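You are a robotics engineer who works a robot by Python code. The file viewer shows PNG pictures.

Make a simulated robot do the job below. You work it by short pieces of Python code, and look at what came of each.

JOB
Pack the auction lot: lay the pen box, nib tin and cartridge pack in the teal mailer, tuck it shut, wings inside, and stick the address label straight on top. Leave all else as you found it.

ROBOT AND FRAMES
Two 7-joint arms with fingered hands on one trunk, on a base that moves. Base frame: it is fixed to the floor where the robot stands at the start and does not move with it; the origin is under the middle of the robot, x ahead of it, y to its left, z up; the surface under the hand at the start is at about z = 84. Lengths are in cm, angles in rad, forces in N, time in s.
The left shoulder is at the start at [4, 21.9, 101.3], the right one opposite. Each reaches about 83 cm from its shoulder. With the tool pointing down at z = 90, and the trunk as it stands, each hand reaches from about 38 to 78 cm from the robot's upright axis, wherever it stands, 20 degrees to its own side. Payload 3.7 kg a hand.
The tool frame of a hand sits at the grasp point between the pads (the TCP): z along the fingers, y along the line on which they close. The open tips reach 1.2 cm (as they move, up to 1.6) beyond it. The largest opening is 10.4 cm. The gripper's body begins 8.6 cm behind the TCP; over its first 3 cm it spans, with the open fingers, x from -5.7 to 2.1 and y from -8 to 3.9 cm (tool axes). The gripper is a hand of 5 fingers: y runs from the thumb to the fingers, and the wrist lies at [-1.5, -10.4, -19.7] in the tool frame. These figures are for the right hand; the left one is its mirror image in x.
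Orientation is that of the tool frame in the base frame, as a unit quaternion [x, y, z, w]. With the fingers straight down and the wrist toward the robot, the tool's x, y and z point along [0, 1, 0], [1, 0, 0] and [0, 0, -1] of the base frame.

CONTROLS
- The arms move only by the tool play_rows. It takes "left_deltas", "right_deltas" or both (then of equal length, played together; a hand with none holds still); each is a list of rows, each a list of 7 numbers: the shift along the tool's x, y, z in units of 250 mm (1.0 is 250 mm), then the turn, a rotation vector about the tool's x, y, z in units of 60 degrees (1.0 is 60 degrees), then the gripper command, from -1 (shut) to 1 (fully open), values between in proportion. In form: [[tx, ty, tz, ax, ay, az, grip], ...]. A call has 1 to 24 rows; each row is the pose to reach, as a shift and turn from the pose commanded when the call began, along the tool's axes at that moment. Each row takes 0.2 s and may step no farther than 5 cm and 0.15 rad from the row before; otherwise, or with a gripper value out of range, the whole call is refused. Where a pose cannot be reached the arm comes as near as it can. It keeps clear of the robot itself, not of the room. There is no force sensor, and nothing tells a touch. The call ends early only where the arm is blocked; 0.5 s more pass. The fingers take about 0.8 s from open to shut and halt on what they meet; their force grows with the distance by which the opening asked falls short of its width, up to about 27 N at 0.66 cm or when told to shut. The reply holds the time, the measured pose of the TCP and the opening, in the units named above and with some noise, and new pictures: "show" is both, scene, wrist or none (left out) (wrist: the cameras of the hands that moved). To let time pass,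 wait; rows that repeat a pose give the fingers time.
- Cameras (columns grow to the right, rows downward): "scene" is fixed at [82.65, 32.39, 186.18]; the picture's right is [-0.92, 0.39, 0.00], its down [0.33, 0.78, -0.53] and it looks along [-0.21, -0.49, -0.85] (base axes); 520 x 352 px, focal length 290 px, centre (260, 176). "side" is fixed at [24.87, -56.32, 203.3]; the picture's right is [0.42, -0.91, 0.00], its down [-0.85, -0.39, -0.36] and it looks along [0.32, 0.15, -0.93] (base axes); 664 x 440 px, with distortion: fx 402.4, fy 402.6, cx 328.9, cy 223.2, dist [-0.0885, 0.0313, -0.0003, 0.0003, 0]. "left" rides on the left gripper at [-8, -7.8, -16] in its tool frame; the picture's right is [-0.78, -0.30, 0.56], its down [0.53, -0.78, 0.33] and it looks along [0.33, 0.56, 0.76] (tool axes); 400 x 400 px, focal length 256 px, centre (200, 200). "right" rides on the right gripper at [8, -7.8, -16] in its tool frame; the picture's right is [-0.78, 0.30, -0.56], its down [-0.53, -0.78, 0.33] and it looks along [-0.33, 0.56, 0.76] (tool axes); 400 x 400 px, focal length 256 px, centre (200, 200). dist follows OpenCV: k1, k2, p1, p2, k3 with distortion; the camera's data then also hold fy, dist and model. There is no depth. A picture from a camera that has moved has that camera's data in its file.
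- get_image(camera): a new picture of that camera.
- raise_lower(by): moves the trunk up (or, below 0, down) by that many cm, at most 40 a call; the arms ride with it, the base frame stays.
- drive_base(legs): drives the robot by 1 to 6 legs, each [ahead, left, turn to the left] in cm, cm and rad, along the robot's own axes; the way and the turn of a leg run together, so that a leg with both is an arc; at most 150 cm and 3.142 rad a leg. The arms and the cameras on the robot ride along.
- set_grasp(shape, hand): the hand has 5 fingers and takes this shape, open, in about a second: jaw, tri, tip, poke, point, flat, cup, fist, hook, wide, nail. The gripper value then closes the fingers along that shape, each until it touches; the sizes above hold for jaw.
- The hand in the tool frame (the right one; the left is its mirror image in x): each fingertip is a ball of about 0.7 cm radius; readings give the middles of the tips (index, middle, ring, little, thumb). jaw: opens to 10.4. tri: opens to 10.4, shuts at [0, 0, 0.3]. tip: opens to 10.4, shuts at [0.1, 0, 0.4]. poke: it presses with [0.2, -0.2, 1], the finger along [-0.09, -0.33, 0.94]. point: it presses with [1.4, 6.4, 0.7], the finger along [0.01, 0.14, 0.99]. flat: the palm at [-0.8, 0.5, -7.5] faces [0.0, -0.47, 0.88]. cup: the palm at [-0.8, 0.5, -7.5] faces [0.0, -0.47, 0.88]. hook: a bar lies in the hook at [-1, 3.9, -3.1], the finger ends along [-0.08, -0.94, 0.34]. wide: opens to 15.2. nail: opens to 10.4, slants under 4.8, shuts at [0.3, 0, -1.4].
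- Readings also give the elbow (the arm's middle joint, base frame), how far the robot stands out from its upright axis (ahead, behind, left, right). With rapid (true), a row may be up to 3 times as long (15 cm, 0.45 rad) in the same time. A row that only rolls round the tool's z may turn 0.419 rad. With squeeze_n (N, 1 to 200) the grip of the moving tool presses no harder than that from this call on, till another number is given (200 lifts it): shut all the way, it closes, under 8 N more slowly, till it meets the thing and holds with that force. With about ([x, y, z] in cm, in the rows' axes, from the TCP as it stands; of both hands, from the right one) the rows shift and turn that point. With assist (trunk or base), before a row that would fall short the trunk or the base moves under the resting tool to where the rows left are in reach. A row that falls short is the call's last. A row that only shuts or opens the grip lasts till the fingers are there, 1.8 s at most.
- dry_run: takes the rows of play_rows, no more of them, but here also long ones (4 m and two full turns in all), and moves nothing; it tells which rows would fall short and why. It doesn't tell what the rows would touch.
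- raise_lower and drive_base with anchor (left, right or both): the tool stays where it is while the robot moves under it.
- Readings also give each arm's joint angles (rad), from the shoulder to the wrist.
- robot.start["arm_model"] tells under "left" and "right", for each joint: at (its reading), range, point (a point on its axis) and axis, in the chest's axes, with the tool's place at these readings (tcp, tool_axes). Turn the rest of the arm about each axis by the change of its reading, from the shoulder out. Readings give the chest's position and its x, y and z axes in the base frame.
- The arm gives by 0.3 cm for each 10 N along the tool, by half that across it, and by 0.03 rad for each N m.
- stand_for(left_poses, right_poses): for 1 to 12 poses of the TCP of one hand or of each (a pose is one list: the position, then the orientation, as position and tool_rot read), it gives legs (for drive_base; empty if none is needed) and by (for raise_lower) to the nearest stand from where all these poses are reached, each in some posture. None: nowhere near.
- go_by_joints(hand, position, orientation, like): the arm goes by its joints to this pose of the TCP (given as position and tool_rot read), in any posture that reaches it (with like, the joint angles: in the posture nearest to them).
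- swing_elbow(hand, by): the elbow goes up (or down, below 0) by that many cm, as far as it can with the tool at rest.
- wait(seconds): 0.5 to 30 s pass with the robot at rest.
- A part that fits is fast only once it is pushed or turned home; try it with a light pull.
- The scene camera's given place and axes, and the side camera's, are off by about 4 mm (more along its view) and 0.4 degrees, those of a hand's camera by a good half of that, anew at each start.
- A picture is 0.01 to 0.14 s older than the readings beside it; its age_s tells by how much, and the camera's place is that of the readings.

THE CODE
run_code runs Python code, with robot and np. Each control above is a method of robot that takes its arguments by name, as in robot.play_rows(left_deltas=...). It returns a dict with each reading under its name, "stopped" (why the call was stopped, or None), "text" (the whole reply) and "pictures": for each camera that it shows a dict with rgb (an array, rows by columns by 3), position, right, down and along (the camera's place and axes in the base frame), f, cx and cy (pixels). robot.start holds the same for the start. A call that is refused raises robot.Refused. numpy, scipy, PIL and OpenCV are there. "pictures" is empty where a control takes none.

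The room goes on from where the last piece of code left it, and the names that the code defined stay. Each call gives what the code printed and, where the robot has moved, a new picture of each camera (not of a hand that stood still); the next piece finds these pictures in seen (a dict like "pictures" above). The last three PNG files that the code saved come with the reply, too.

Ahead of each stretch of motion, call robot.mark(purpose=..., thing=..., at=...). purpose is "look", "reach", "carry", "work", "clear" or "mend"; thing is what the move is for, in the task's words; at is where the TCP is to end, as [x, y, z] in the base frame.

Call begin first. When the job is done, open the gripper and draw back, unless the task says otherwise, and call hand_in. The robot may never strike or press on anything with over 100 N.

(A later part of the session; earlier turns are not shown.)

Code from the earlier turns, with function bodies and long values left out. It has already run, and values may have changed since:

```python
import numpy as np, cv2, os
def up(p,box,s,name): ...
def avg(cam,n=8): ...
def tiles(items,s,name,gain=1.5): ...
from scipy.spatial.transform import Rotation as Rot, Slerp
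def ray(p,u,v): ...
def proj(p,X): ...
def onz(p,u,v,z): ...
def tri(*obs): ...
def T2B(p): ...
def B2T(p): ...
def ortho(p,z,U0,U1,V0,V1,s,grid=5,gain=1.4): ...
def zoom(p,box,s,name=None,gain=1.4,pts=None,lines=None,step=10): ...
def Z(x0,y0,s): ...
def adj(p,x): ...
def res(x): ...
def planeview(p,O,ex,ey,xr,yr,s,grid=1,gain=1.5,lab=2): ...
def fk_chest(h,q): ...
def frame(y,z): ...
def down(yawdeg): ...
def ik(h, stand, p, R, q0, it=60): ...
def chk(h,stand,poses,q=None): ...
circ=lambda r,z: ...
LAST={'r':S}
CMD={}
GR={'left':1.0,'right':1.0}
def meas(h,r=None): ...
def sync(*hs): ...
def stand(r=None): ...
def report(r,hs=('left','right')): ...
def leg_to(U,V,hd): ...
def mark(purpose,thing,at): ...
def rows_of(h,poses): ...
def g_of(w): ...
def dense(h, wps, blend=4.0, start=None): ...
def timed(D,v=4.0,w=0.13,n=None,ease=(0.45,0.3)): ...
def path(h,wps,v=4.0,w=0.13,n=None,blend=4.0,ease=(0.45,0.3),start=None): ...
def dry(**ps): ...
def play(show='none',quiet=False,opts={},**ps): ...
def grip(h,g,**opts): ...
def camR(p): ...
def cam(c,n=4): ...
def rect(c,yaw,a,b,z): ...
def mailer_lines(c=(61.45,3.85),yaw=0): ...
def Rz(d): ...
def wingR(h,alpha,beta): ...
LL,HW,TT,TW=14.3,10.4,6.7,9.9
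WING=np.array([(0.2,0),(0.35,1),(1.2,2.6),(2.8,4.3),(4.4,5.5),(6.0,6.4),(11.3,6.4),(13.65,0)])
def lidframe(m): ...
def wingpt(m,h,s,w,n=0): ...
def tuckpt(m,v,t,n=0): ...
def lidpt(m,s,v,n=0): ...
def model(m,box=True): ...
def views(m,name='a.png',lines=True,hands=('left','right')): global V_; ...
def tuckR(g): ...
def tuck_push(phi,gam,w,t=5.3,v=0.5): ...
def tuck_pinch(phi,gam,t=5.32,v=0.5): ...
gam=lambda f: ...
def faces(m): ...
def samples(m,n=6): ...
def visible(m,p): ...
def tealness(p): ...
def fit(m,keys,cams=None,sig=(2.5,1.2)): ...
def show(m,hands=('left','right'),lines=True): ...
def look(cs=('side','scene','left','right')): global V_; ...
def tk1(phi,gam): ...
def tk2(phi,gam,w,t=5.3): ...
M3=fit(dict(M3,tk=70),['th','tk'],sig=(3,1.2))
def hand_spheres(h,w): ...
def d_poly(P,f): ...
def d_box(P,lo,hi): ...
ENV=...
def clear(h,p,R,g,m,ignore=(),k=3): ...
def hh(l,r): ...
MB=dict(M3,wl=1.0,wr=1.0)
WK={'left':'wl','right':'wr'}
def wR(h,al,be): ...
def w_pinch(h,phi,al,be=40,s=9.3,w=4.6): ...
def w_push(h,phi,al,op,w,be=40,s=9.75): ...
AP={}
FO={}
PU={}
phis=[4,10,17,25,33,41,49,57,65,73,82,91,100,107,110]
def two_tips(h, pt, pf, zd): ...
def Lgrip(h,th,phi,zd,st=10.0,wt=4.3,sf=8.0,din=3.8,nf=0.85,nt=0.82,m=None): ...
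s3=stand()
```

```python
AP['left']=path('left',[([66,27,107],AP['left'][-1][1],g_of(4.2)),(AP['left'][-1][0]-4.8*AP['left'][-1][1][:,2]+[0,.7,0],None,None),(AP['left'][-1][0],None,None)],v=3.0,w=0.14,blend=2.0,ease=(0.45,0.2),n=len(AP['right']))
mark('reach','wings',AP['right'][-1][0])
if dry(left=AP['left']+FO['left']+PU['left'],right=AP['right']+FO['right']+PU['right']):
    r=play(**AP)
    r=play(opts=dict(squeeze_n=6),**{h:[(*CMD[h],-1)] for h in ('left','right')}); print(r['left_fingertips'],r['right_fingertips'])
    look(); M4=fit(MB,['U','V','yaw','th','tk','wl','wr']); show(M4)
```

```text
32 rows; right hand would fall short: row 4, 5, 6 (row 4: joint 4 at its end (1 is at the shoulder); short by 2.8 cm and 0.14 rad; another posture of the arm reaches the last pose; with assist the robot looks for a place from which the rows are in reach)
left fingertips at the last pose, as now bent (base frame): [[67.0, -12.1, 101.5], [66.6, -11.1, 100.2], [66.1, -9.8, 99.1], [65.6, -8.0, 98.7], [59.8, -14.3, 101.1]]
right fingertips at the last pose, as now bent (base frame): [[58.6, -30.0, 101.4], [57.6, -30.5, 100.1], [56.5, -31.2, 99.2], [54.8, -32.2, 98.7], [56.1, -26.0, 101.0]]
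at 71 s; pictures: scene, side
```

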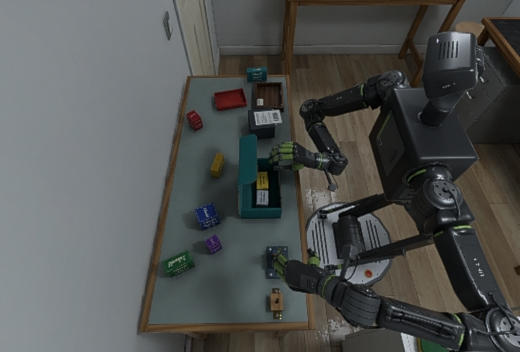

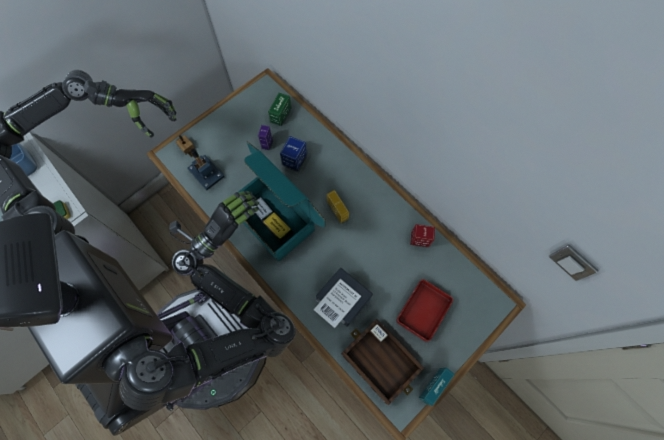

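```python
def simq(h,ps,every=1,m=None,ig=()):
    q=np.array(LAST['r'][h+'_joint angles']); s=stand()
    for i,x in enumerate(ps):
        q,e,a,pts=ik(h,s,x[0],x[1],q,it=8)
        if i%every==0 or i==len(ps)-1: print(i,x[0].round(1),'q',q.round(1),'e %.1f/%.0f'%(e,a),'ext %.0f'%np.linalg.norm(pts[5]-pts[1]),'elb',pts[3].round(0),clear(h,*x,m or MB,ig,2))
h='right'; P0,R0_,_=w_pinch(h,1,0); pre=P0-4.8*R0_[:,2]
sl=Slerp([0,1],Rot.from_matrix([CMD[h][1],R0_]))
AP[h]=path(h,[([60.5,-3,103.5],sl(0.35).as_matrix(),None),([63,-12,104],sl(0.72).as_matrix(),None),([67,-17,105],R0_,g_of(4.2)),(pre+[0,-.7,0],R0_,None),(P0,R0_,None)],v=3.0,w=0.14,blend=2.0,ease=(0.45,0.2))
simq(h,AP[h])
AP['left']=path('left',[([66,27,107],AP['left'][-1][1],g_of(4.2)),(AP['left'][-1][0]-4.8*AP['left'][-1][1][:,2]+[0,.7,0],None,None),(AP['left'][-1][0],None,None)],v=3.0,w=0.14,blend=2.0,ease=(0.45,0.2),n=len(AP['right']))
dry(**AP); dry(left=AP['left']+FO['left']+PU['left'],right=AP['right']+FO['right']+PU['right'])
```

```text
0 [ 58.9   3.6 104.4] q [ 0.9  0.3 -1.5  2.2 -0.9 -1.7  1.3] e 0.0/0 ext 32 elb [ 40. -27.  98.] index_tip/flap 3.8 middle_tip/flap 3.8
1 [ 59.3   2.  104.2] q [ 0.8  0.4 -1.4  2.3 -0.8 -1.6  1.4] e 0.0/0 ext 30 elb [ 39. -29.  97.] middle/flap 3.4 index/flap 3.5
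2 [ 59.8  -0.1 103.9] q [ 0.8  0.5 -1.3  2.3 -0.6 -1.5  1.4] e 0.0/0 ext 28 elb [ 37. -32.  98.] middle/flap 2.7 index/flap 2.9
3 [ 60.3  -2.1 103.6] q [ 0.8  0.6 -1.2  2.4 -0.4 -1.4  1.5] e 0.0/0 ext 27 elb [ 36. -35.  99.] middle/flap 2.0 index/flap 2.3
4 [ 60.8  -4.2 103.6] q [ 0.8  0.7 -1.1  2.4 -0.2 -1.3  1.5] e 0.0/0 ext 26 elb [ 35. -38. 101.] index/flap 1.6 middle/flap 1.9
5 [ 61.5  -6.5 103.7] q [ 0.8  0.9 -1.   2.4  0.1 -1.2  1.6] e 0.0/0 ext 27 elb [ 33. -42. 104.] index/flap 1.8 index_tip/flap 2.9
6 [ 62.1  -8.8 103.8] q [ 0.8  1.  -0.9  2.3  0.3 -1.   1.6] e 0.0/0 ext 28 elb [ 31. -44. 106.] index/flap 3.2 index_tip/flap 3.6
7 [ 62.8 -11.1 104. ] q [ 0.9  1.1 -0.9  2.2  0.6 -0.8  1.5] e 0.0/0 ext 30 elb [ 30. -46. 109.] middle/wingR 4.6 ring/wingR 4.6
8 [ 63.8 -13.  104.2] q [ 1.   1.2 -0.9  2.1  0.9 -0.7  1.3] e 0.0/0 ext 34 elb [ 29. -47. 110.] middle/wingR 3.7 middle_tip/wingR 3.7
9 [ 65.1 -14.7 104.5] q [ 1.1  1.2 -1.   2.   1.3 -0.7  1.1] e 0.0/0 ext 37 elb [ 29. -47. 111.] index_tip/wingR 3.1 middle_tip/wingR 3.2
10 [ 66.5 -16.4 104.9] q [ 1.1  1.1 -1.   1.8  1.6 -0.7  0.8] e 0.0/0 ext 41 elb [ 30. -46. 112.] index_tip/wingR 3.2 middle_tip/wingR 3.7
11 [ 69.  -16.2 104.6] q [ 1.1  1.  -1.   1.6  1.7 -0.8  0.7] e 0.0/0 ext 45 elb [ 33. -45. 111.] index_tip/wingR 2.8 middle_tip/wingR 3.4
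12 [ 71.  -14.6 103.7] q [ 1.1  1.  -1.   1.6  1.7 -0.8  0.7] e 0.0/0 ext 46 elb [ 35. -43. 110.] thumb_tip/wingR 2.2 index_tip/wingR 2.7
13 [ 71.  -12.7 102.3] q [ 1.1  0.9 -1.   1.6  1.6 -0.7  0.7] e 0.0/0 ext 46 elb [ 35. -43. 110.] thumb_tip/wingR 1.6 thumb/wingR 2.1
14 [ 71.  -11.5 101.5] q [ 1.1  0.9 -1.   1.6  1.6 -0.7  0.8] e 0.0/0 ext 45 elb [ 36. -42. 109.] thumb_tip/wingR 1.6 thumb/wingR 2.0
15 [ 71.  -11.  101.2] q [ 1.1  0.9 -1.1  1.6  1.6 -0.7  0.8] e 0.0/0 ext 45 elb [ 36. -42. 109.] thumb_tip/wingR 1.6 thumb/wingR 2.0
16 rows; every row is in reach
31 rows; every row is in reach
at 71 s; pictures: scene, side
```

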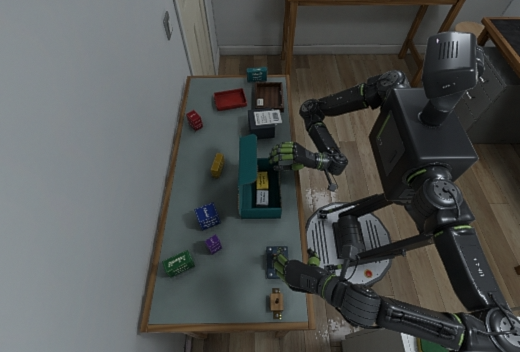

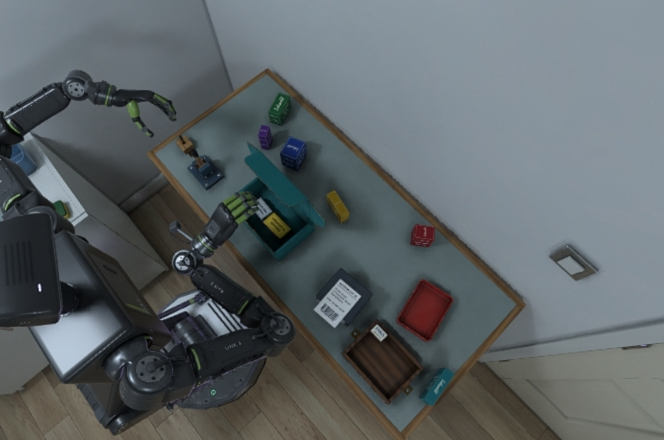

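```python
mark('reach','wings',AP['right'][-1][0])
r=play(**AP)
r=play(opts=dict(squeeze_n=6),**{h:[(*CMD[h],-1)] for h in ('left','right')}); print(r['left_fingertips'],r['right_fingertips'])
look(); M4=fit(MB,['U','V','yaw','th','tk','wl','wr']); show(M4)
```

```text
t 75.2 stopped None stand [ 12.7   3.1   0.2 117.1]
  left [ 70.72  19.22 101.22] dp [ 0.08 -0.27  0.04] da 0.3 w 4.19 elbow [ 35.  51. 115.] q [ 1.45  1.   -1.54  1.63  1.77 -0.5   0.79]
  right [ 71.   -11.12 101.12] dp [-0.01 -0.07 -0.06] da 0.3 w 4.23 elbow [ 36. -43. 111.] q [ 1.2   0.94 -1.18  1.62  1.61 -0.65  0.81]
t 77.7 stopped None stand [ 12.7   3.1   0.2 117.1]
  left [ 70.72  19.23 101.23] dp [ 0.08 -0.25  0.05] da 0.3 w 0.02 elbow [ 35.  51. 115.] q [ 1.45  1.   -1.54  1.63  1.77 -0.5   0.78]
  right [ 71.02 -11.12 101.11] dp [ 0.01 -0.07 -0.07] da 0.3 w 0.07 elbow [ 36. -43. 111.] q [ 1.2   0.93 -1.18  1.62  1.61 -0.65  0.81]
[[-0.57, 0.52, 0.36], [1.08, 0.5, 0.31], [2.84, 0.22, 0.14], [4.28, 0.1, -1.26], [0.08, -0.91, 0.37]] [[0.54, 0.46, 0.29], [-1.16, 0.29, 0.41], [-2.7, 0.21, -0.08], [-4.29, 0.14, -1.2], [-0.04, -1.05, 0.36]]
{'U': 63.35, 'V': 4.11, 'yaw': 0.68, 'th': 91.49, 'wl': 6.45, 'wr': 5.65, 'tk': 63.34} -68.0
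at 78 s; pictures: scene, right, left, side, a.png, b.png
```

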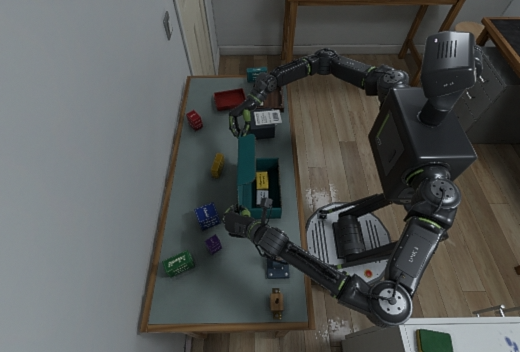

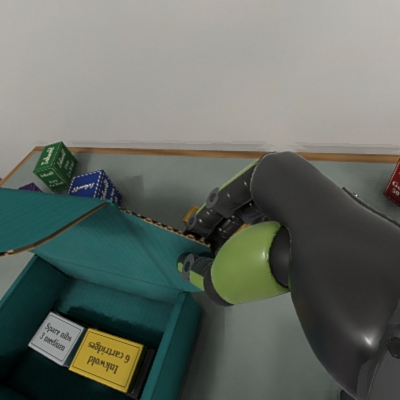

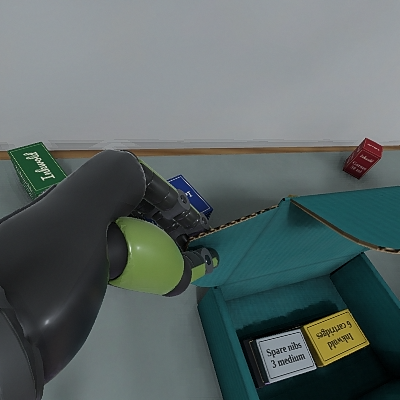

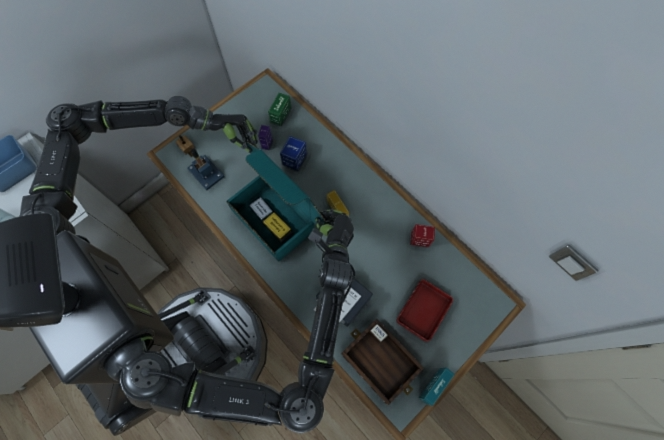

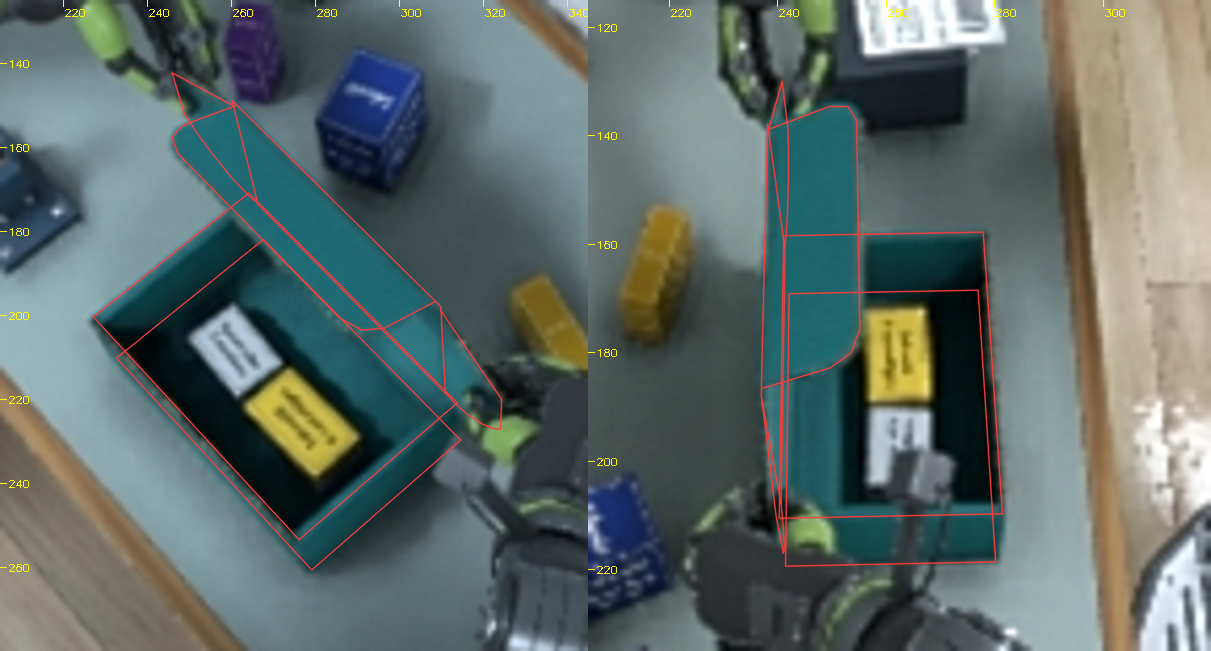

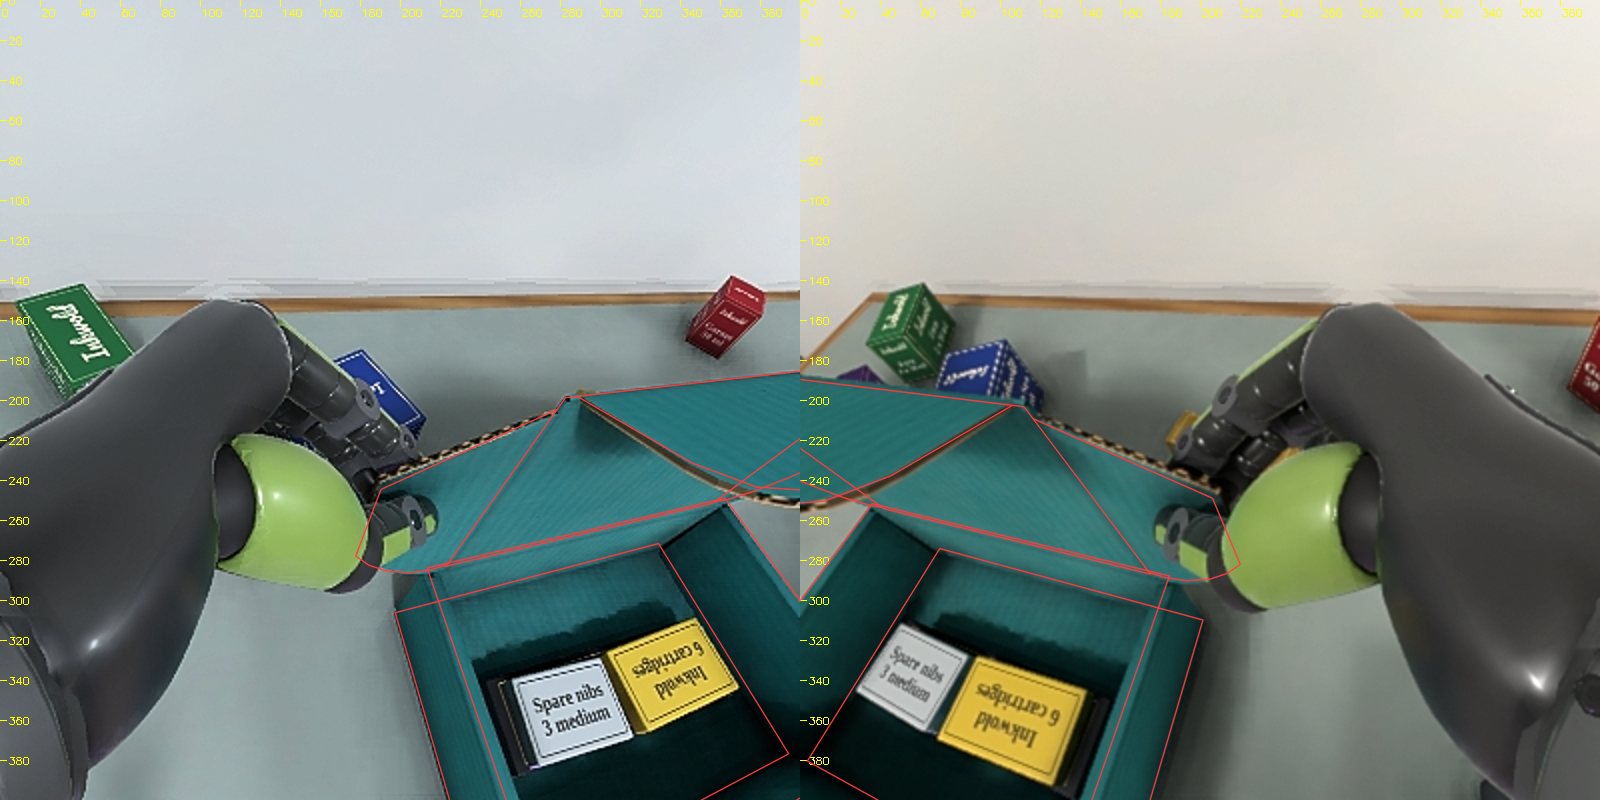

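```python
MB=dict(M4,th=91.0)
FO={};PU={}
for h,sg in (('left',1),('right',-1)):
    p0,R0_=CMD[h]; c=lidpt(M4,9.3,sg*HW); off=p0-meas(h)[0]
    FO[h]=[]
    for f,lag in [(3,0),(9,0),(16,0),(24,0),(32,0),(40,0),(48,1),(56,3),(63,7)]:
        tip=p0+R0_@[0,-0.3,0.35]-off; tip=c+Rz(sg*f)@(tip-c); R=Rz(sg*(f-lag))@R0_
        FO[h].append((tip-R@[0,-0.3,0.35]+off,R,-1))
    PU[h]=[w_push(h,f,a,op,w) for f,a,op,w in [(76,56,1.2,4.35),(85,53,2.4,4.5),(94,49,3.2,4.65),(102,45,3.4,4.8),(108,43,3.4,4.95),(110,42,3.4,5.0)]]
    PU[h]=[(p+off,R,g) for p,R,g in PU[h]]
    print(h,np.array([x[0] for x in FO[h]+PU[h]]).round(1).tolist())
mark('work','wings',PU['right'][-1][0])
if dry(left=FO['left']+PU['left'],right=FO['right']+PU['right']):
    r=play(left=FO['left']+PU['left'],right=FO['right']+PU['right']); print(r['left_fingertips'],r['right_fingertips'])
    look(); M5=fit(dict(MB,wl=108,wr=108),['U','V','yaw','th','tk','wl','wr'],sig=(4,2.5,1.2)); show(M5)
```

```text
left [[70.4, 19.5, 101.2], [69.9, 19.4, 101.2], [69.4, 19.3, 101.2], [68.8, 19.1, 101.2], [68.2, 18.8, 101.2], [67.7, 18.4, 101.2], [67.2, 17.9, 101.2], [66.8, 17.4, 101.2], [66.6, 16.9, 101.2], [65.3, 16.0, 101.2], [64.6, 14.9, 101.2], [63.9, 14.0, 101.2], [63.6, 13.4, 101.2], [63.5, 12.9, 101.2], [63.5, 12.8, 101.2]]
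right [[70.8, -11.0, 101.2], [70.2, -11.0, 101.2], [69.7, -10.9, 101.2], [69.0, -10.6, 101.2], [68.4, -10.3, 101.2], [67.8, -9.9, 101.2], [67.4, -9.4, 101.2], [67.0, -8.9, 101.2], [66.7, -8.4, 101.2], [65.7, -7.4, 101.3], [64.9, -6.3, 101.3], [64.2, -5.4, 101.3], [63.9, -4.8, 101.3], [63.8, -4.4, 101.3], [63.7, -4.2, 101.3]]
15 rows; every row is in reach
t 81.2 stopped None stand [ 12.6   3.2   0.2 117.2]
  left [ 63.49  12.75 101.31] dp [ 0.03 -0.01  0.09] da 0.3 w 3.9 elbow [ 40.  46. 112.] q [ 1.36  0.79 -1.5   2.26  0.38 -1.46  2.57]
  right [ 63.69  -4.5  101.27] dp [-0.05 -0.29 -0.07] da 0.4 w 3.78 elbow [ 39. -38. 106.] q [ 1.1   0.7  -1.22  2.24  0.3  -1.54  2.37]
[[-0.65, 3.21, 0.35], [1.11, 2.34, 0.4], [2.77, 2.47, 0.01], [4.37, 2.7, -1.25], [-0.01, -2.47, 0.28]] [[0.62, 2.91, 0.38], [-1.14, 2.4, 0.43], [-2.84, 2.41, 0.01], [-4.28, 2.72, -1.2], [0.01, -2.48, 0.3]]
{'U': 62.36, 'V': 4.49, 'yaw': -0.49, 'th': 91.1, 'wl': 120.02, 'wr': 111.51, 'tk': 66.53} -81.3
at 82 s; pictures: scene, right, left, side, a.png, b.png
```

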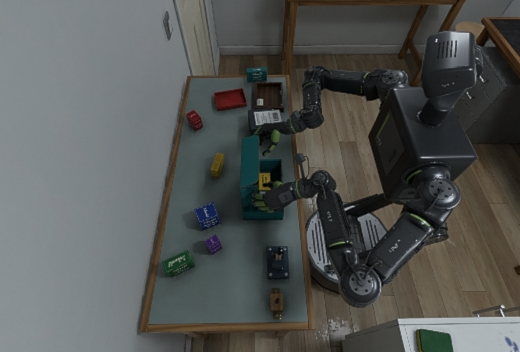

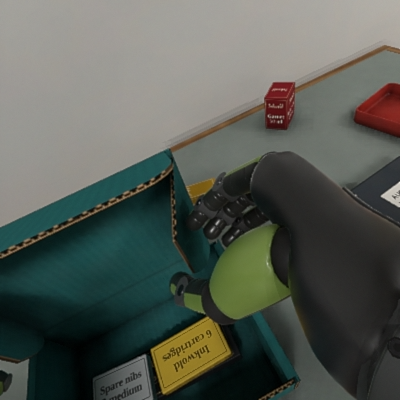

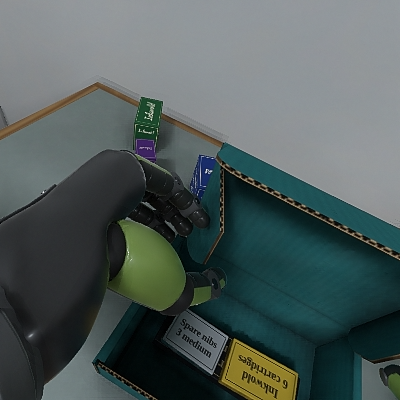

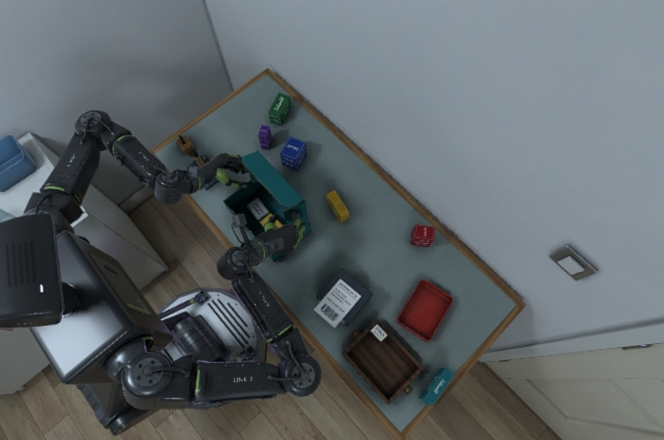

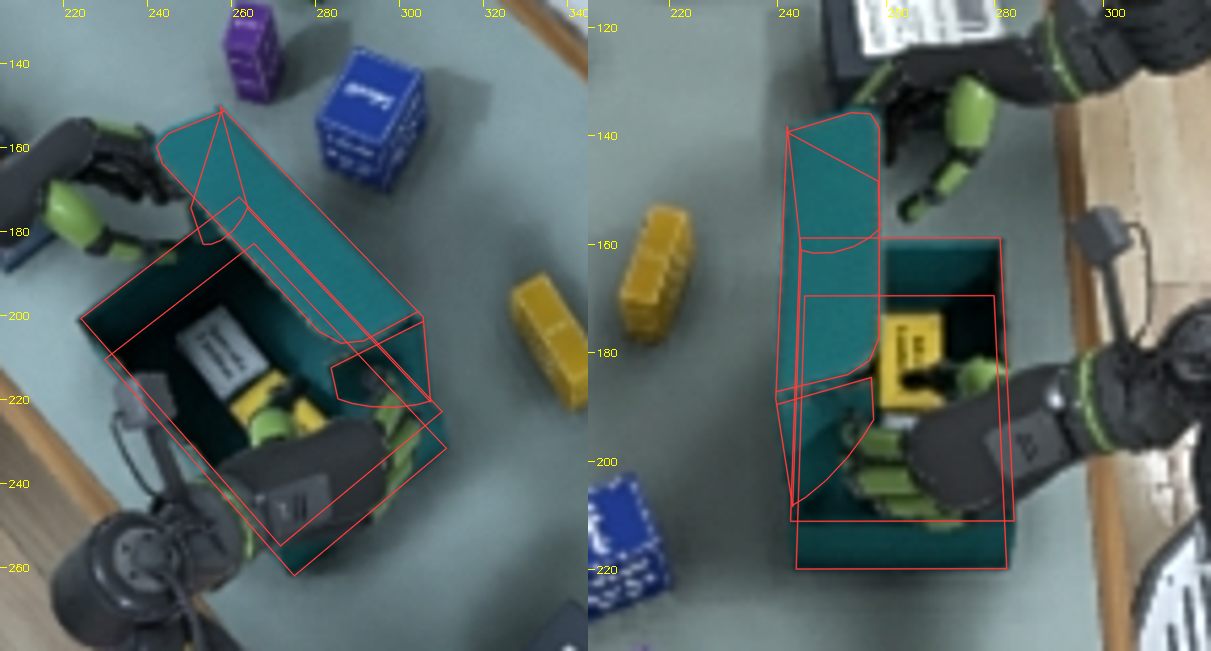

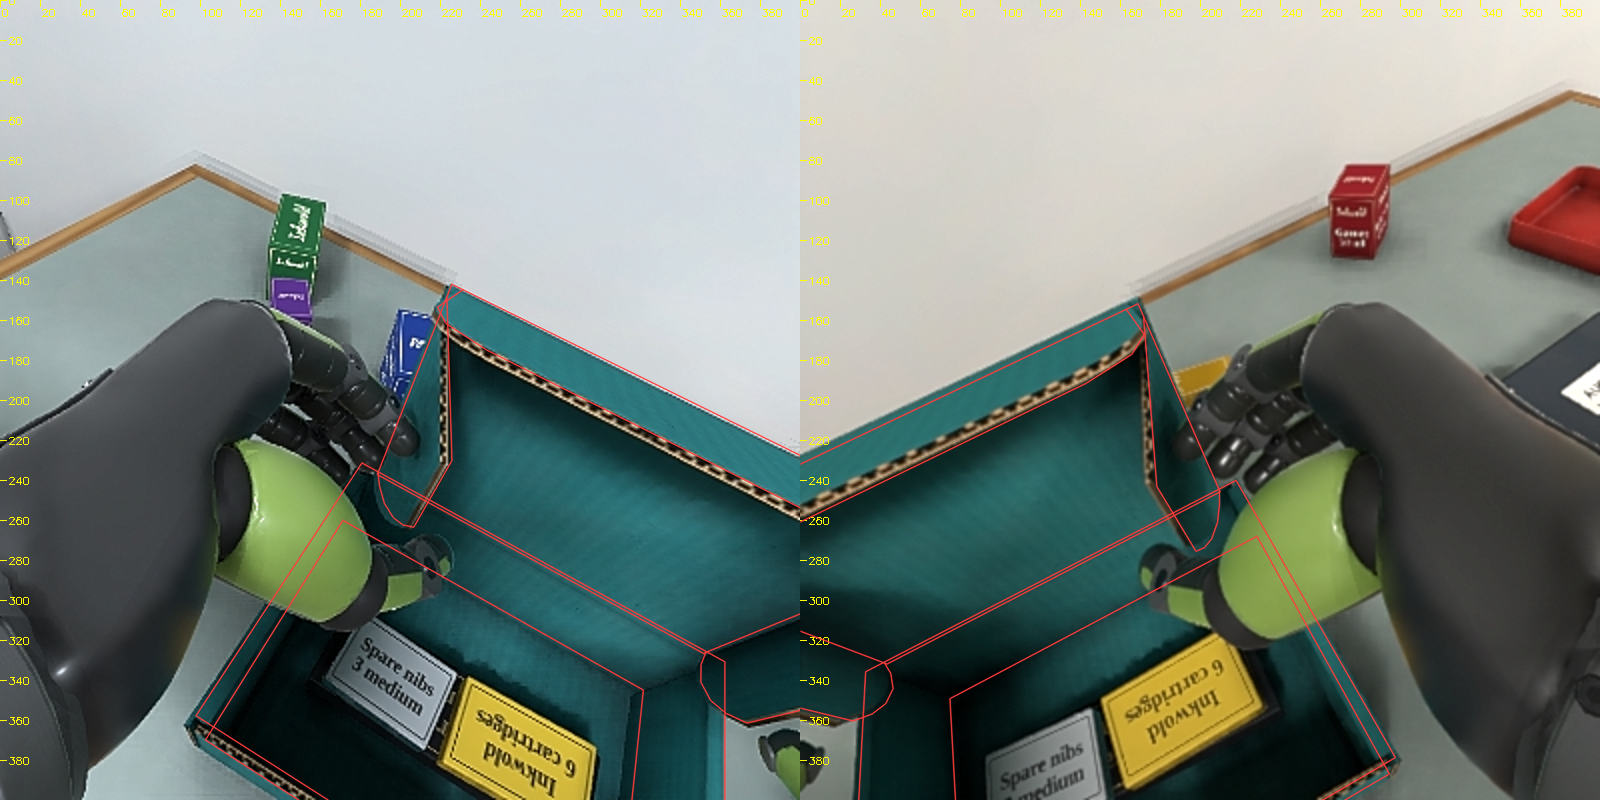

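```python
MB=dict(M5,th=90.5,wl=62,wr=60)
def lidrel(h,s,v,n,m=None):
    sg=1 if h=='left' else -1; return lidpt(m or MB,s,sg*(HW+v),n)
def tips(h,t,f,zd,m=None):
    sg=1 if h=='left' else -1; return two_tips(h,lidrel(h,*t,m),lidrel(h,*f,m),np.array(zd,float)*[1,-sg,1])
RG={}
for h in ('left','right'):
    sg=1 if h=='left' else -1; p,R=CMD[h]
    W=[(p+[-0.7,sg*3,0.2],R,GR[h]),
       tips(h,(9.8,3.8,-8.8),(9.9,6.6,-4.4),(.42,.62,-.65)),
       tips(h,(10,7.0,-6.3),(9.4,6.0,0.6),(-.05,.78,-.62)),
       tips(h,(10,5.6,-3.6),(8.6,0.5,1.9),(-.42,.72,-.55)),
       tips(h,(10,4.4,-2.9),(8.4,-1.2,1.6),(-.48,.7,-.52))]
    RG[h]=dense(h,W,blend=2.0)
n=max(len(timed(RG[h],3,0.14,ease=(0.5,0.3))) for h in RG)
RG={h:timed(RG[h],3,0.14,n,ease=(0.5,0.3)) for h in RG}
for h in RG: simq(h,RG[h],1 if h=='left' else 3)
dry(**RG)
```

```text
0 [ 63.1  14.3 101.3] q [ 1.3  0.8 -1.4  2.3  0.4 -1.4  2.5] e 0.0/0 ext 29 elb [ 38.  48. 111.] middle/wingL -0.8 index/wingL -0.8
1 [ 62.8  16.8 101.4] q [ 1.3  0.9 -1.4  2.3  0.4 -1.3  2.5] e 0.0/0 ext 29 elb [ 36.  50. 112.] index_tip/wingL -0.4 middle_tip/wingL -0.0
2 [ 63.   19.8 101.5] q [ 1.3  1.1 -1.3  2.3  0.6 -1.1  2.3] e 0.0/0 ext 30 elb [ 32.  53. 113.] thumb_tip/wingL 2.3 index_tip/wingL 2.3
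3 [ 63.7  20.7 101.5] q [ 1.3  1.2 -1.3  2.2  0.7 -0.9  2.1] e 0.0/0 ext 32 elb [ 30.  54. 113.] thumb_tip/wingL 2.2 thumb/wingL 3.1
4 [ 64.5  20.9 101.5] q [ 1.3  1.2 -1.4  2.1  1.  -0.7  1.8] e 0.0/0 ext 35 elb [ 30.  54. 114.] thumb_tip/wingL 2.1 thumb/wingL 2.9
5 [ 65.2  21.2 101.5] q [ 1.4  1.2 -1.4  1.9  1.3 -0.6  1.5] e 0.0/0 ext 38 elb [ 30.  54. 114.] thumb_tip/wingL 2.2 thumb/wingL 3.0
6 [ 66.   21.5 101.4] q [ 1.4  1.1 -1.4  1.8  1.6 -0.6  1.1] e 0.0/0 ext 41 elb [ 31.  53. 114.] thumb_tip/wingL 2.5 thumb/wingL 3.3
7 [ 66.8  21.7 101.4] q [ 1.3  1.1 -1.4  1.6  1.9 -0.7  0.7] e 0.0/0 ext 45 elb [ 33.  52. 114.] thumb_tip/wingL 3.0 thumb/wingL 3.8
8 [ 67.4  21.3 101.3] q [ 1.3  1.  -1.3  1.5  2.1 -0.9  0.5] e 0.0/0 ext 48 elb [ 35.  50. 113.] thumb_tip/wingL 3.0 thumb/wingL 3.8
9 [ 67.9  20.5 101.2] q [ 1.3  0.9 -1.2  1.3  2.1 -1.1  0.3] e 0.0/0 ext 51 elb [ 38.  48. 112.] thumb_tip/wingL 2.7 index_tip/wingL 3.2
10 [ 68.4  19.7 101.1] q [ 1.3  0.7 -1.2  1.1  2.2 -1.2  0.2] e 0.0/0 ext 54 elb [ 41.  45. 111.] index_tip/wingL 2.2 index_tip/lid 2.2
11 [ 68.9  18.8 101. ] q [ 1.3  0.6 -1.2  0.8  2.2 -1.4  0. ] e 0.0/0 ext 58 elb [ 43.  41. 112.] index_tip/wingL 1.4 index_tip/lid 1.4
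12 [ 69.3  18.  100.9] q [ 1.4  0.4 -1.2  0.5  2.2 -1.6 -0.2] e 0.0/0 ext 60 elb [ 46.  36. 113.] index_tip/wingL 1.0 index_tip/lid 1.0
13 [ 69.5  17.2 100.8] q [ 1.5  0.2 -1.2  0.1  2.1 -1.8 -0.3] e 0.8/0 ext 61 elb [ 48.  29. 115.] index_tip/lid 0.8 index_tip/wingL 1.0
14 [ 69.5  16.7 100.8] q [ 1.5  0.2 -1.1  0.1  2.1 -1.8 -0.3] e 1.5/0 ext 61 elb [ 48.  29. 115.] index_tip/lid 0.7 middle_tip/lid 1.1
0 [ 63.4  -5.7 101.4] q [ 1.1  0.7 -1.2  2.3  0.3 -1.5  2.3] e 0.0/0 ext 30 elb [ 38. -39. 106.] index/wingR -0.9 middle/wingR -0.7
3 [ 63.5 -11.7 101.5] q [ 1.   1.1 -1.1  2.2  0.7 -1.1  2. ] e 0.0/0 ext 31 elb [ 32. -45. 109.] thumb_tip/wingR 2.2 thumb/wingR 3.1
6 [ 65.8 -12.6 101.4] q [ 1.1  1.1 -1.1  1.8  1.5 -0.8  1.2] e 0.0/0 ext 40 elb [ 32. -45. 111.] thumb_tip/wingR 2.4 thumb/wingR 3.2
9 [ 67.7 -11.5 101.2] q [ 1.2  0.8 -1.   1.4  2.  -1.1  0.4] e 0.0/0 ext 50 elb [ 38. -41. 110.] thumb_tip/wingR 2.4 index_tip/wingR 3.1
12 [ 69.1  -9.1 100.9] q [ 1.3  0.4 -1.   0.6  2.1 -1.6 -0. ] e 0.0/0 ext 59 elb [ 46. -30. 111.] index_tip/wingR 1.0 index_tip/lid 1.0
14 [ 69.3  -7.9 100.8] q [ 1.4  0.3 -1.   0.3  2.  -1.7 -0.2] e 0.8/0 ext 61 elb [ 47. -25. 113.] index_tip/lid 0.7 middle_tip/lid 1.1
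15 rows; left hand would fall short: row 14, 15 (row 14: the arm is stretched; short by 0.4 cm and 0.035 rad; no clear posture reaches the last pose from here; it does with the base 10.0 cm ahead and 0.0 to the left; it does with the tool turned by [-0.035, -0.489, 0.192] rad about the base axes; with assist the robot looks for a place from which the rows are in reach)
left fingertips at the last pose, as now bent (base frame): [[70.7, -13.4, 100.5], [71.4, -13.0, 99.0], [72.5, -12.4, 97.8], [74.2, -11.8, 97.0], [69.6, -9.0, 101.4]]
right fingertips at the last pose, as now bent (base frame): [[62.7, -32.3, 100.5], [62.8, -33.2, 99.0], [63.0, -34.4, 97.8], [63.9, -36.0, 97.0], [58.7, -34.7, 101.4]]
at 82 s; pictures: scene, side
```

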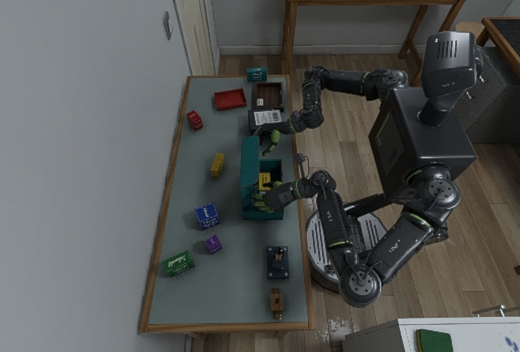

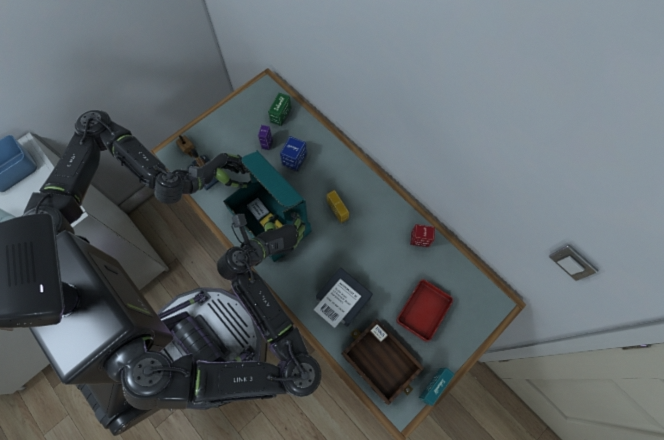

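```python
RG={}
for h in ('left','right'):
    sg=1 if h=='left' else -1; p,R=CMD[h]
    W=[(p+[-0.7,sg*3,0.2],R,GR[h]),
       tips(h,(9.8,3.8,-8.8),(9.9,6.6,-4.4),(.42,.62,-.65)),
       tips(h,(10,6.8,-6.6),(9.4,6.3,0.3),(-.02,.76,-.64)),
       tips(h,(10,5.9,-4.2),(8.6,3.0,1.7),(-.3,.72,-.6)),
       tips(h,(10,4.7,-3.3),(8.4,1.7,1.9),(-.35,.72,-.58))]
    RG[h]=dense(h,W,blend=2.0)
n=max(len(timed(RG[h],3,0.14,ease=(0.5,0.3))) for h in RG)
RG={h:timed(RG[h],3,0.14,n,ease=(0.5,0.3)) for h in RG}
simq('left',RG['left'],3)
if dry(**RG):
    mark('reach','lid and wings',RG['right'][-1][0])
    r=play(**RG); look(); M6=fit(MB,['U','V','yaw','th','tk','wl','wr'],sig=(4,2.5,1.2)); show(M6)
```

```text
0 [ 63.1  14.2 101.3] q [ 1.3  0.8 -1.4  2.3  0.4 -1.4  2.5] e 0.0/0 ext 29 elb [ 38.  48. 111.] middle/wingL -0.9 index/wingL -0.8
3 [ 63.6  20.7 101.5] q [ 1.3  1.1 -1.3  2.2  0.7 -0.9  2.1] e 0.0/0 ext 32 elb [ 31.  54. 113.] thumb_tip/wingL 2.3 thumb/wingL 3.1
6 [ 65.9  21.5 101.4] q [ 1.4  1.1 -1.4  1.8  1.5 -0.7  1.2] e 0.0/0 ext 40 elb [ 31.  53. 115.] thumb_tip/wingL 2.5 thumb/wingL 3.3
9 [ 68.   20.5 101.1] q [ 1.3  0.9 -1.3  1.3  2.1 -1.   0.4] e 0.0/0 ext 50 elb [ 38.  49. 113.] thumb_tip/wingL 2.5 thumb/wingL 3.2
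12 [ 69.4  18.4 100.8] q [ 1.3  0.6 -1.2  0.9  2.1 -1.4  0.2] e 0.0/0 ext 56 elb [ 43.  42. 112.] index_tip/wingL 1.7 index_tip/lid 1.7
13 rows; every row is in reach
t 85.7 stopped None stand [ 12.8   3.2   0.2 117.4]
  left [ 69.53  18.45 100.79] dp [ 0.17  0.01 -0.02] da 0.2 w 4.88 elbow [ 43.  43. 114.] q [ 1.43  0.64 -1.38  0.94  2.26 -1.3   0.18]
  right [ 69.07  -9.81 100.85] dp [-0.04 -0.23  0.03] da 0.3 w 4.89 elbow [ 42. -36. 111.] q [ 1.3   0.63 -1.11  1.04  2.02 -1.33  0.32]
{'U': 62.38, 'V': 4.75, 'yaw': 0.04, 'th': 91.04, 'wl': 57.8, 'wr': 61.71, 'tk': 66.06} -94.0
at 86 s; pictures: scene, right, left, side, a.png, b.png
```

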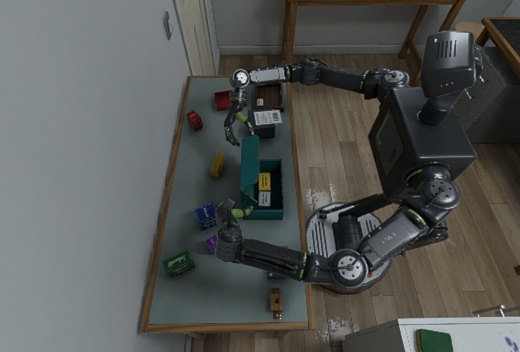

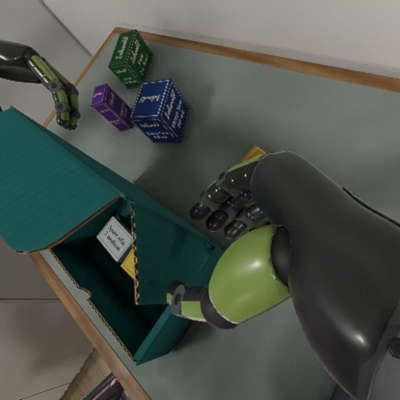

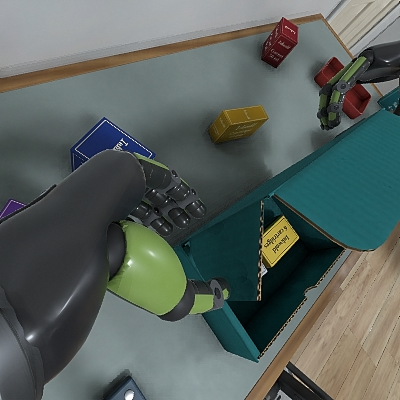

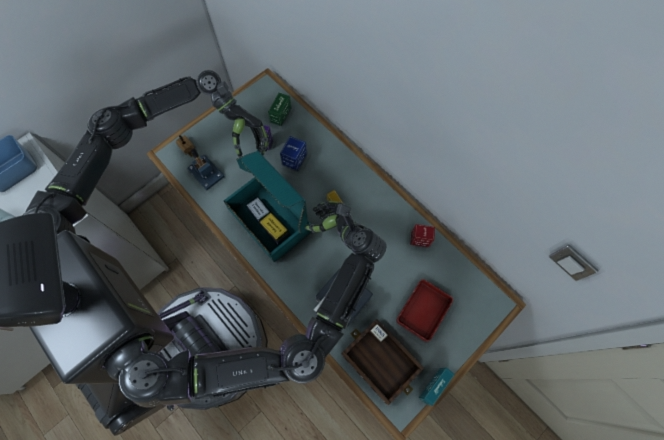

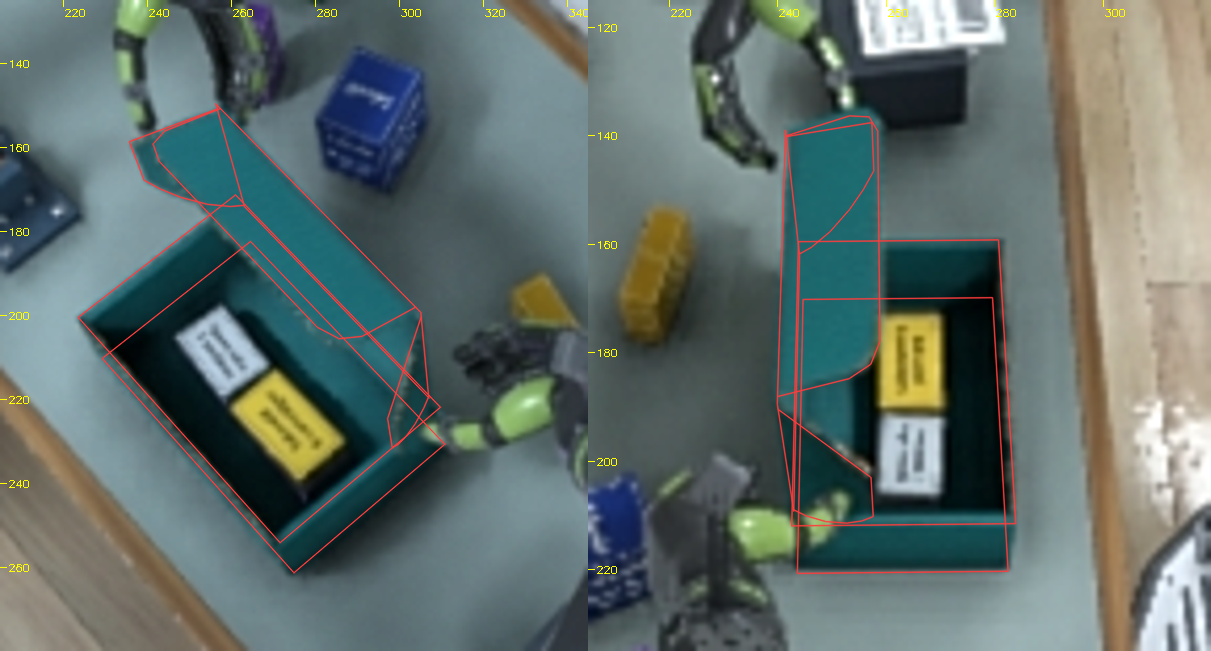

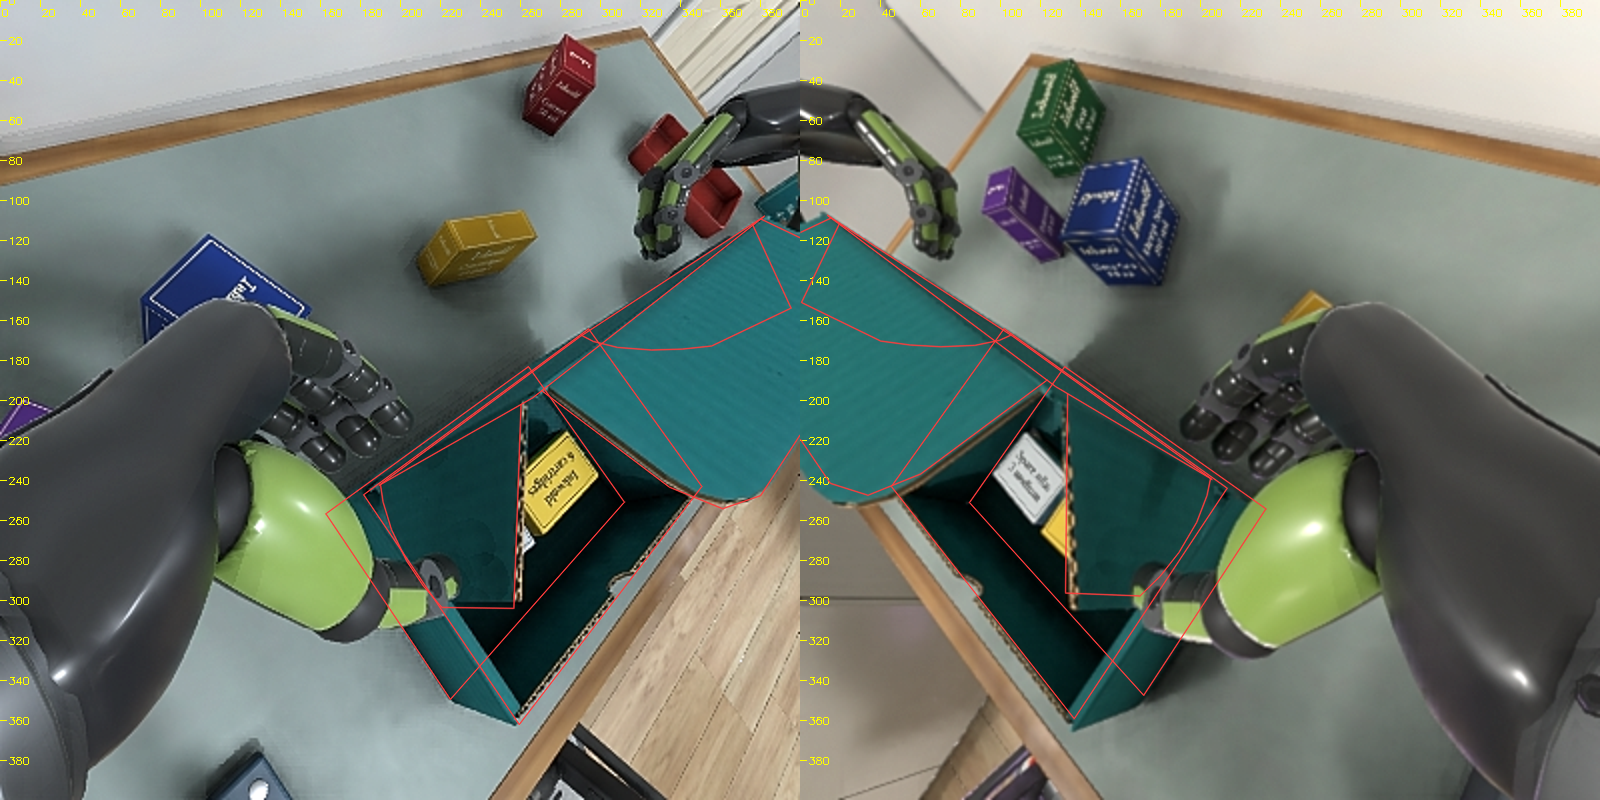

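```python
MB=dict(M6)
LW={}
for h in ('left','right'):
    off=(CMD[h][0]-meas(h)[0]); X=[]
    for th,phi,wt,din,nf,zd in [(91,58,4.45,-0.6,1.8,(-.36,.72,-.58)),(91,70,4.5,0.5,1.6,(-.37,.73,-.57)),(91,83,4.6,1.8,1.35,(-.39,.74,-.55)),(91,94,4.7,2.9,1.1,(-.4,.75,-.53)),(90,101,4.7,3.6,.88,(-.41,.76,-.52)),
        (85,102,4.7,3.7,.85,(-.39,.75,-.55)),(78,102,4.7,3.7,.85,(-.35,.72,-.6)),(70,102,4.7,3.7,.85,(-.28,.68,-.67)),(62,101,4.7,3.7,.85,(-.22,.62,-.74)),(54,100,4.7,3.7,.85,(-.16,.56,-.8)),(47,99,4.7,3.7,.85,(-.1,.5,-.85)),(41,98,4.7,3.7,.85,(-.05,.46,-.88)),(38,97,4.7,3.7,.85,(-.03,.45,-.9))]:
        x=Lgrip(h,th,phi,zd,st=10.0,wt=wt,sf=8.3,din=din,nf=nf); X.append((x[0]+off,x[1],x[2]))
        ig=[('index_tip','lid'),('thumb_tip','wingL'),('thumb_tip','wingR')]
        A,N=hand_spheres(h,(x[2]+1)*5.2); P=x[0]+A[:,:3]@x[1].T
        print(h,th,phi,x[0].round(1),'op %.1f'%((x[2]+1)*5.2),'vpen %.1f'%(d_box(P,*ENV['vpen'])-A[:,3]).min(),clear(h,*x,dict(MB,th=th,wl=phi,wr=phi),ig,4))
    LW[h]=X
    print([round(float(Rot.from_matrix(b[1]@a[1].T).magnitude()),2) for a,b in zip([CMD[h]]+X[:-1],X)])
dry(**LW)
```

```text
left 91 58 [ 69.2  17.4 100.8] op 4.6 vpen 13.0 thumb/wingL 0.7 index_tip/wingL 1.0 middle_tip/wingL 1.6 middle_tip/lid 1.6
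left 91 70 [ 68.8  16.5 100.8] op 5.1 vpen 12.7 thumb/wingL 0.8 middle_tip/wingL 0.8 middle_tip/lid 0.8 index_tip/wingL 0.8
left 91 83 [ 68.5  15.4 100.8] op 5.5 vpen 12.5 middle_tip/lid 0.5 middle_tip/wingL 0.7 ring_tip/wingL 0.8 ring_tip/lid 0.8
left 91 94 [ 68.2  14.4 100.8] op 5.6 vpen 12.3 middle_tip/lid 0.3 ring_tip/lid 0.5 ring_tip/wingL 0.6 thumb/wingL 0.8
left 90 101 [ 67.9  13.7 100.7] op 5.5 vpen 12.2 middle_tip/lid 0.0 ring_tip/lid 0.3 index/lid 0.7 thumb/wingL 0.7
left 85 102 [ 67.1  13.6 100.5] op 5.5 vpen 11.0 middle_tip/lid 0.0 ring_tip/lid 0.2 index/lid 0.7 thumb/wingL 0.7
left 78 102 [ 66.1  13.6 100.2] op 5.5 vpen 9.4 middle_tip/lid 0.0 ring_tip/lid 0.2 index/lid 0.7 thumb/wingL 0.7
left 70 102 [64.9 13.6 99.6] op 5.5 vpen 7.9 middle_tip/lid 0.1 ring_tip/lid 0.3 index/lid 0.7 thumb/wingL 0.7
left 62 101 [63.9 13.7 98.9] op 5.5 vpen 6.5 middle_tip/lid 0.1 ring_tip/lid 0.4 index/lid 0.7 thumb/wingL 0.7
left 54 100 [62.9 13.7 98. ] op 5.6 vpen 5.3 middle_tip/lid 0.2 ring_tip/lid 0.5 thumb/wingL 0.6 index/lid 0.7
left 47 99 [62.2 13.7 97.2] op 5.6 vpen 4.2 middle_tip/lid 0.2 ring_tip/lid 0.6 thumb/wingL 0.6 index/lid 0.6
left 41 98 [61.7 13.8 96.3] op 5.6 vpen 3.1 middle_tip/lid 0.2 ring_tip/lid 0.6 thumb/wingL 0.6 index/lid 0.6
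left 38 97 [61.4 13.8 95.9] op 5.7 vpen 2.5 middle_tip/lid 0.2 ring_tip/lid 0.6 thumb/wingL 0.6 index/lid 0.6
[0.1, 0.04, 0.04, 0.03, 0.03, 0.09, 0.13, 0.16, 0.17, 0.16, 0.14, 0.11, 0.05]
right 91 58 [ 69.2  -7.9 100.8] op 4.6 vpen 39.2 thumb/wingR 0.7 index_tip/wingR 1.0 middle_tip/wingR 1.6 middle_tip/lid 1.6
right 91 70 [ 68.8  -7.  100.8] op 5.1 vpen 38.1 thumb/wingR 0.8 middle_tip/wingR 0.8 middle_tip/lid 0.8 index_tip/wingR 0.8
right 91 83 [ 68.5  -5.9 100.8] op 5.5 vpen 36.8 middle_tip/lid 0.5 middle_tip/wingR 0.7 ring_tip/wingR 0.8 ring_tip/lid 0.8
right 91 94 [ 68.2  -4.9 100.8] op 5.6 vpen 35.6 middle_tip/lid 0.3 ring_tip/lid 0.5 ring_tip/wingR 0.6 thumb/wingR 0.8
right 90 101 [ 67.9  -4.2 100.7] op 5.5 vpen 34.9 middle_tip/lid 0.0 ring_tip/lid 0.3 index/lid 0.7 thumb/wingR 0.7
right 85 102 [ 67.1  -4.1 100.5] op 5.5 vpen 34.5 middle_tip/lid 0.0 ring_tip/lid 0.2 index/lid 0.7 thumb/wingR 0.7
right 78 102 [ 66.1  -4.1 100.2] op 5.5 vpen 34.2 middle_tip/lid 0.0 ring_tip/lid 0.2 index/lid 0.7 thumb/wingR 0.7
right 70 102 [64.9 -4.1 99.6] op 5.5 vpen 33.9 middle_tip/lid 0.1 ring_tip/lid 0.3 index/lid 0.7 thumb/wingR 0.7
right 62 101 [63.9 -4.2 98.9] op 5.5 vpen 33.6 middle_tip/lid 0.1 ring_tip/lid 0.4 index/lid 0.7 thumb/wingR 0.7
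right 54 100 [62.9 -4.2 98. ] op 5.6 vpen 33.4 middle_tip/lid 0.2 ring_tip/lid 0.5 thumb/wingR 0.6 index/lid 0.7
right 47 99 [62.2 -4.2 97.2] op 5.6 vpen 33.2 middle_tip/lid 0.2 ring_tip/lid 0.6 thumb/wingR 0.6 index/lid 0.6
right 41 98 [61.7 -4.3 96.3] op 5.6 vpen 33.1 middle_tip/lid 0.2 ring_tip/lid 0.6 thumb/wingR 0.6 index/lid 0.6
right 38 97 [61.4 -4.3 95.9] op 5.7 vpen 33.0 middle_tip/lid 0.2 ring_tip/lid 0.6 thumb/wingR 0.6 index/lid 0.6
[0.08, 0.04, 0.04, 0.03, 0.03, 0.09, 0.13, 0.16, 0.17, 0.16, 0.14, 0.11, 0.05]
13 rows; every row is in reach
at 86 s; pictures: scene, side
```

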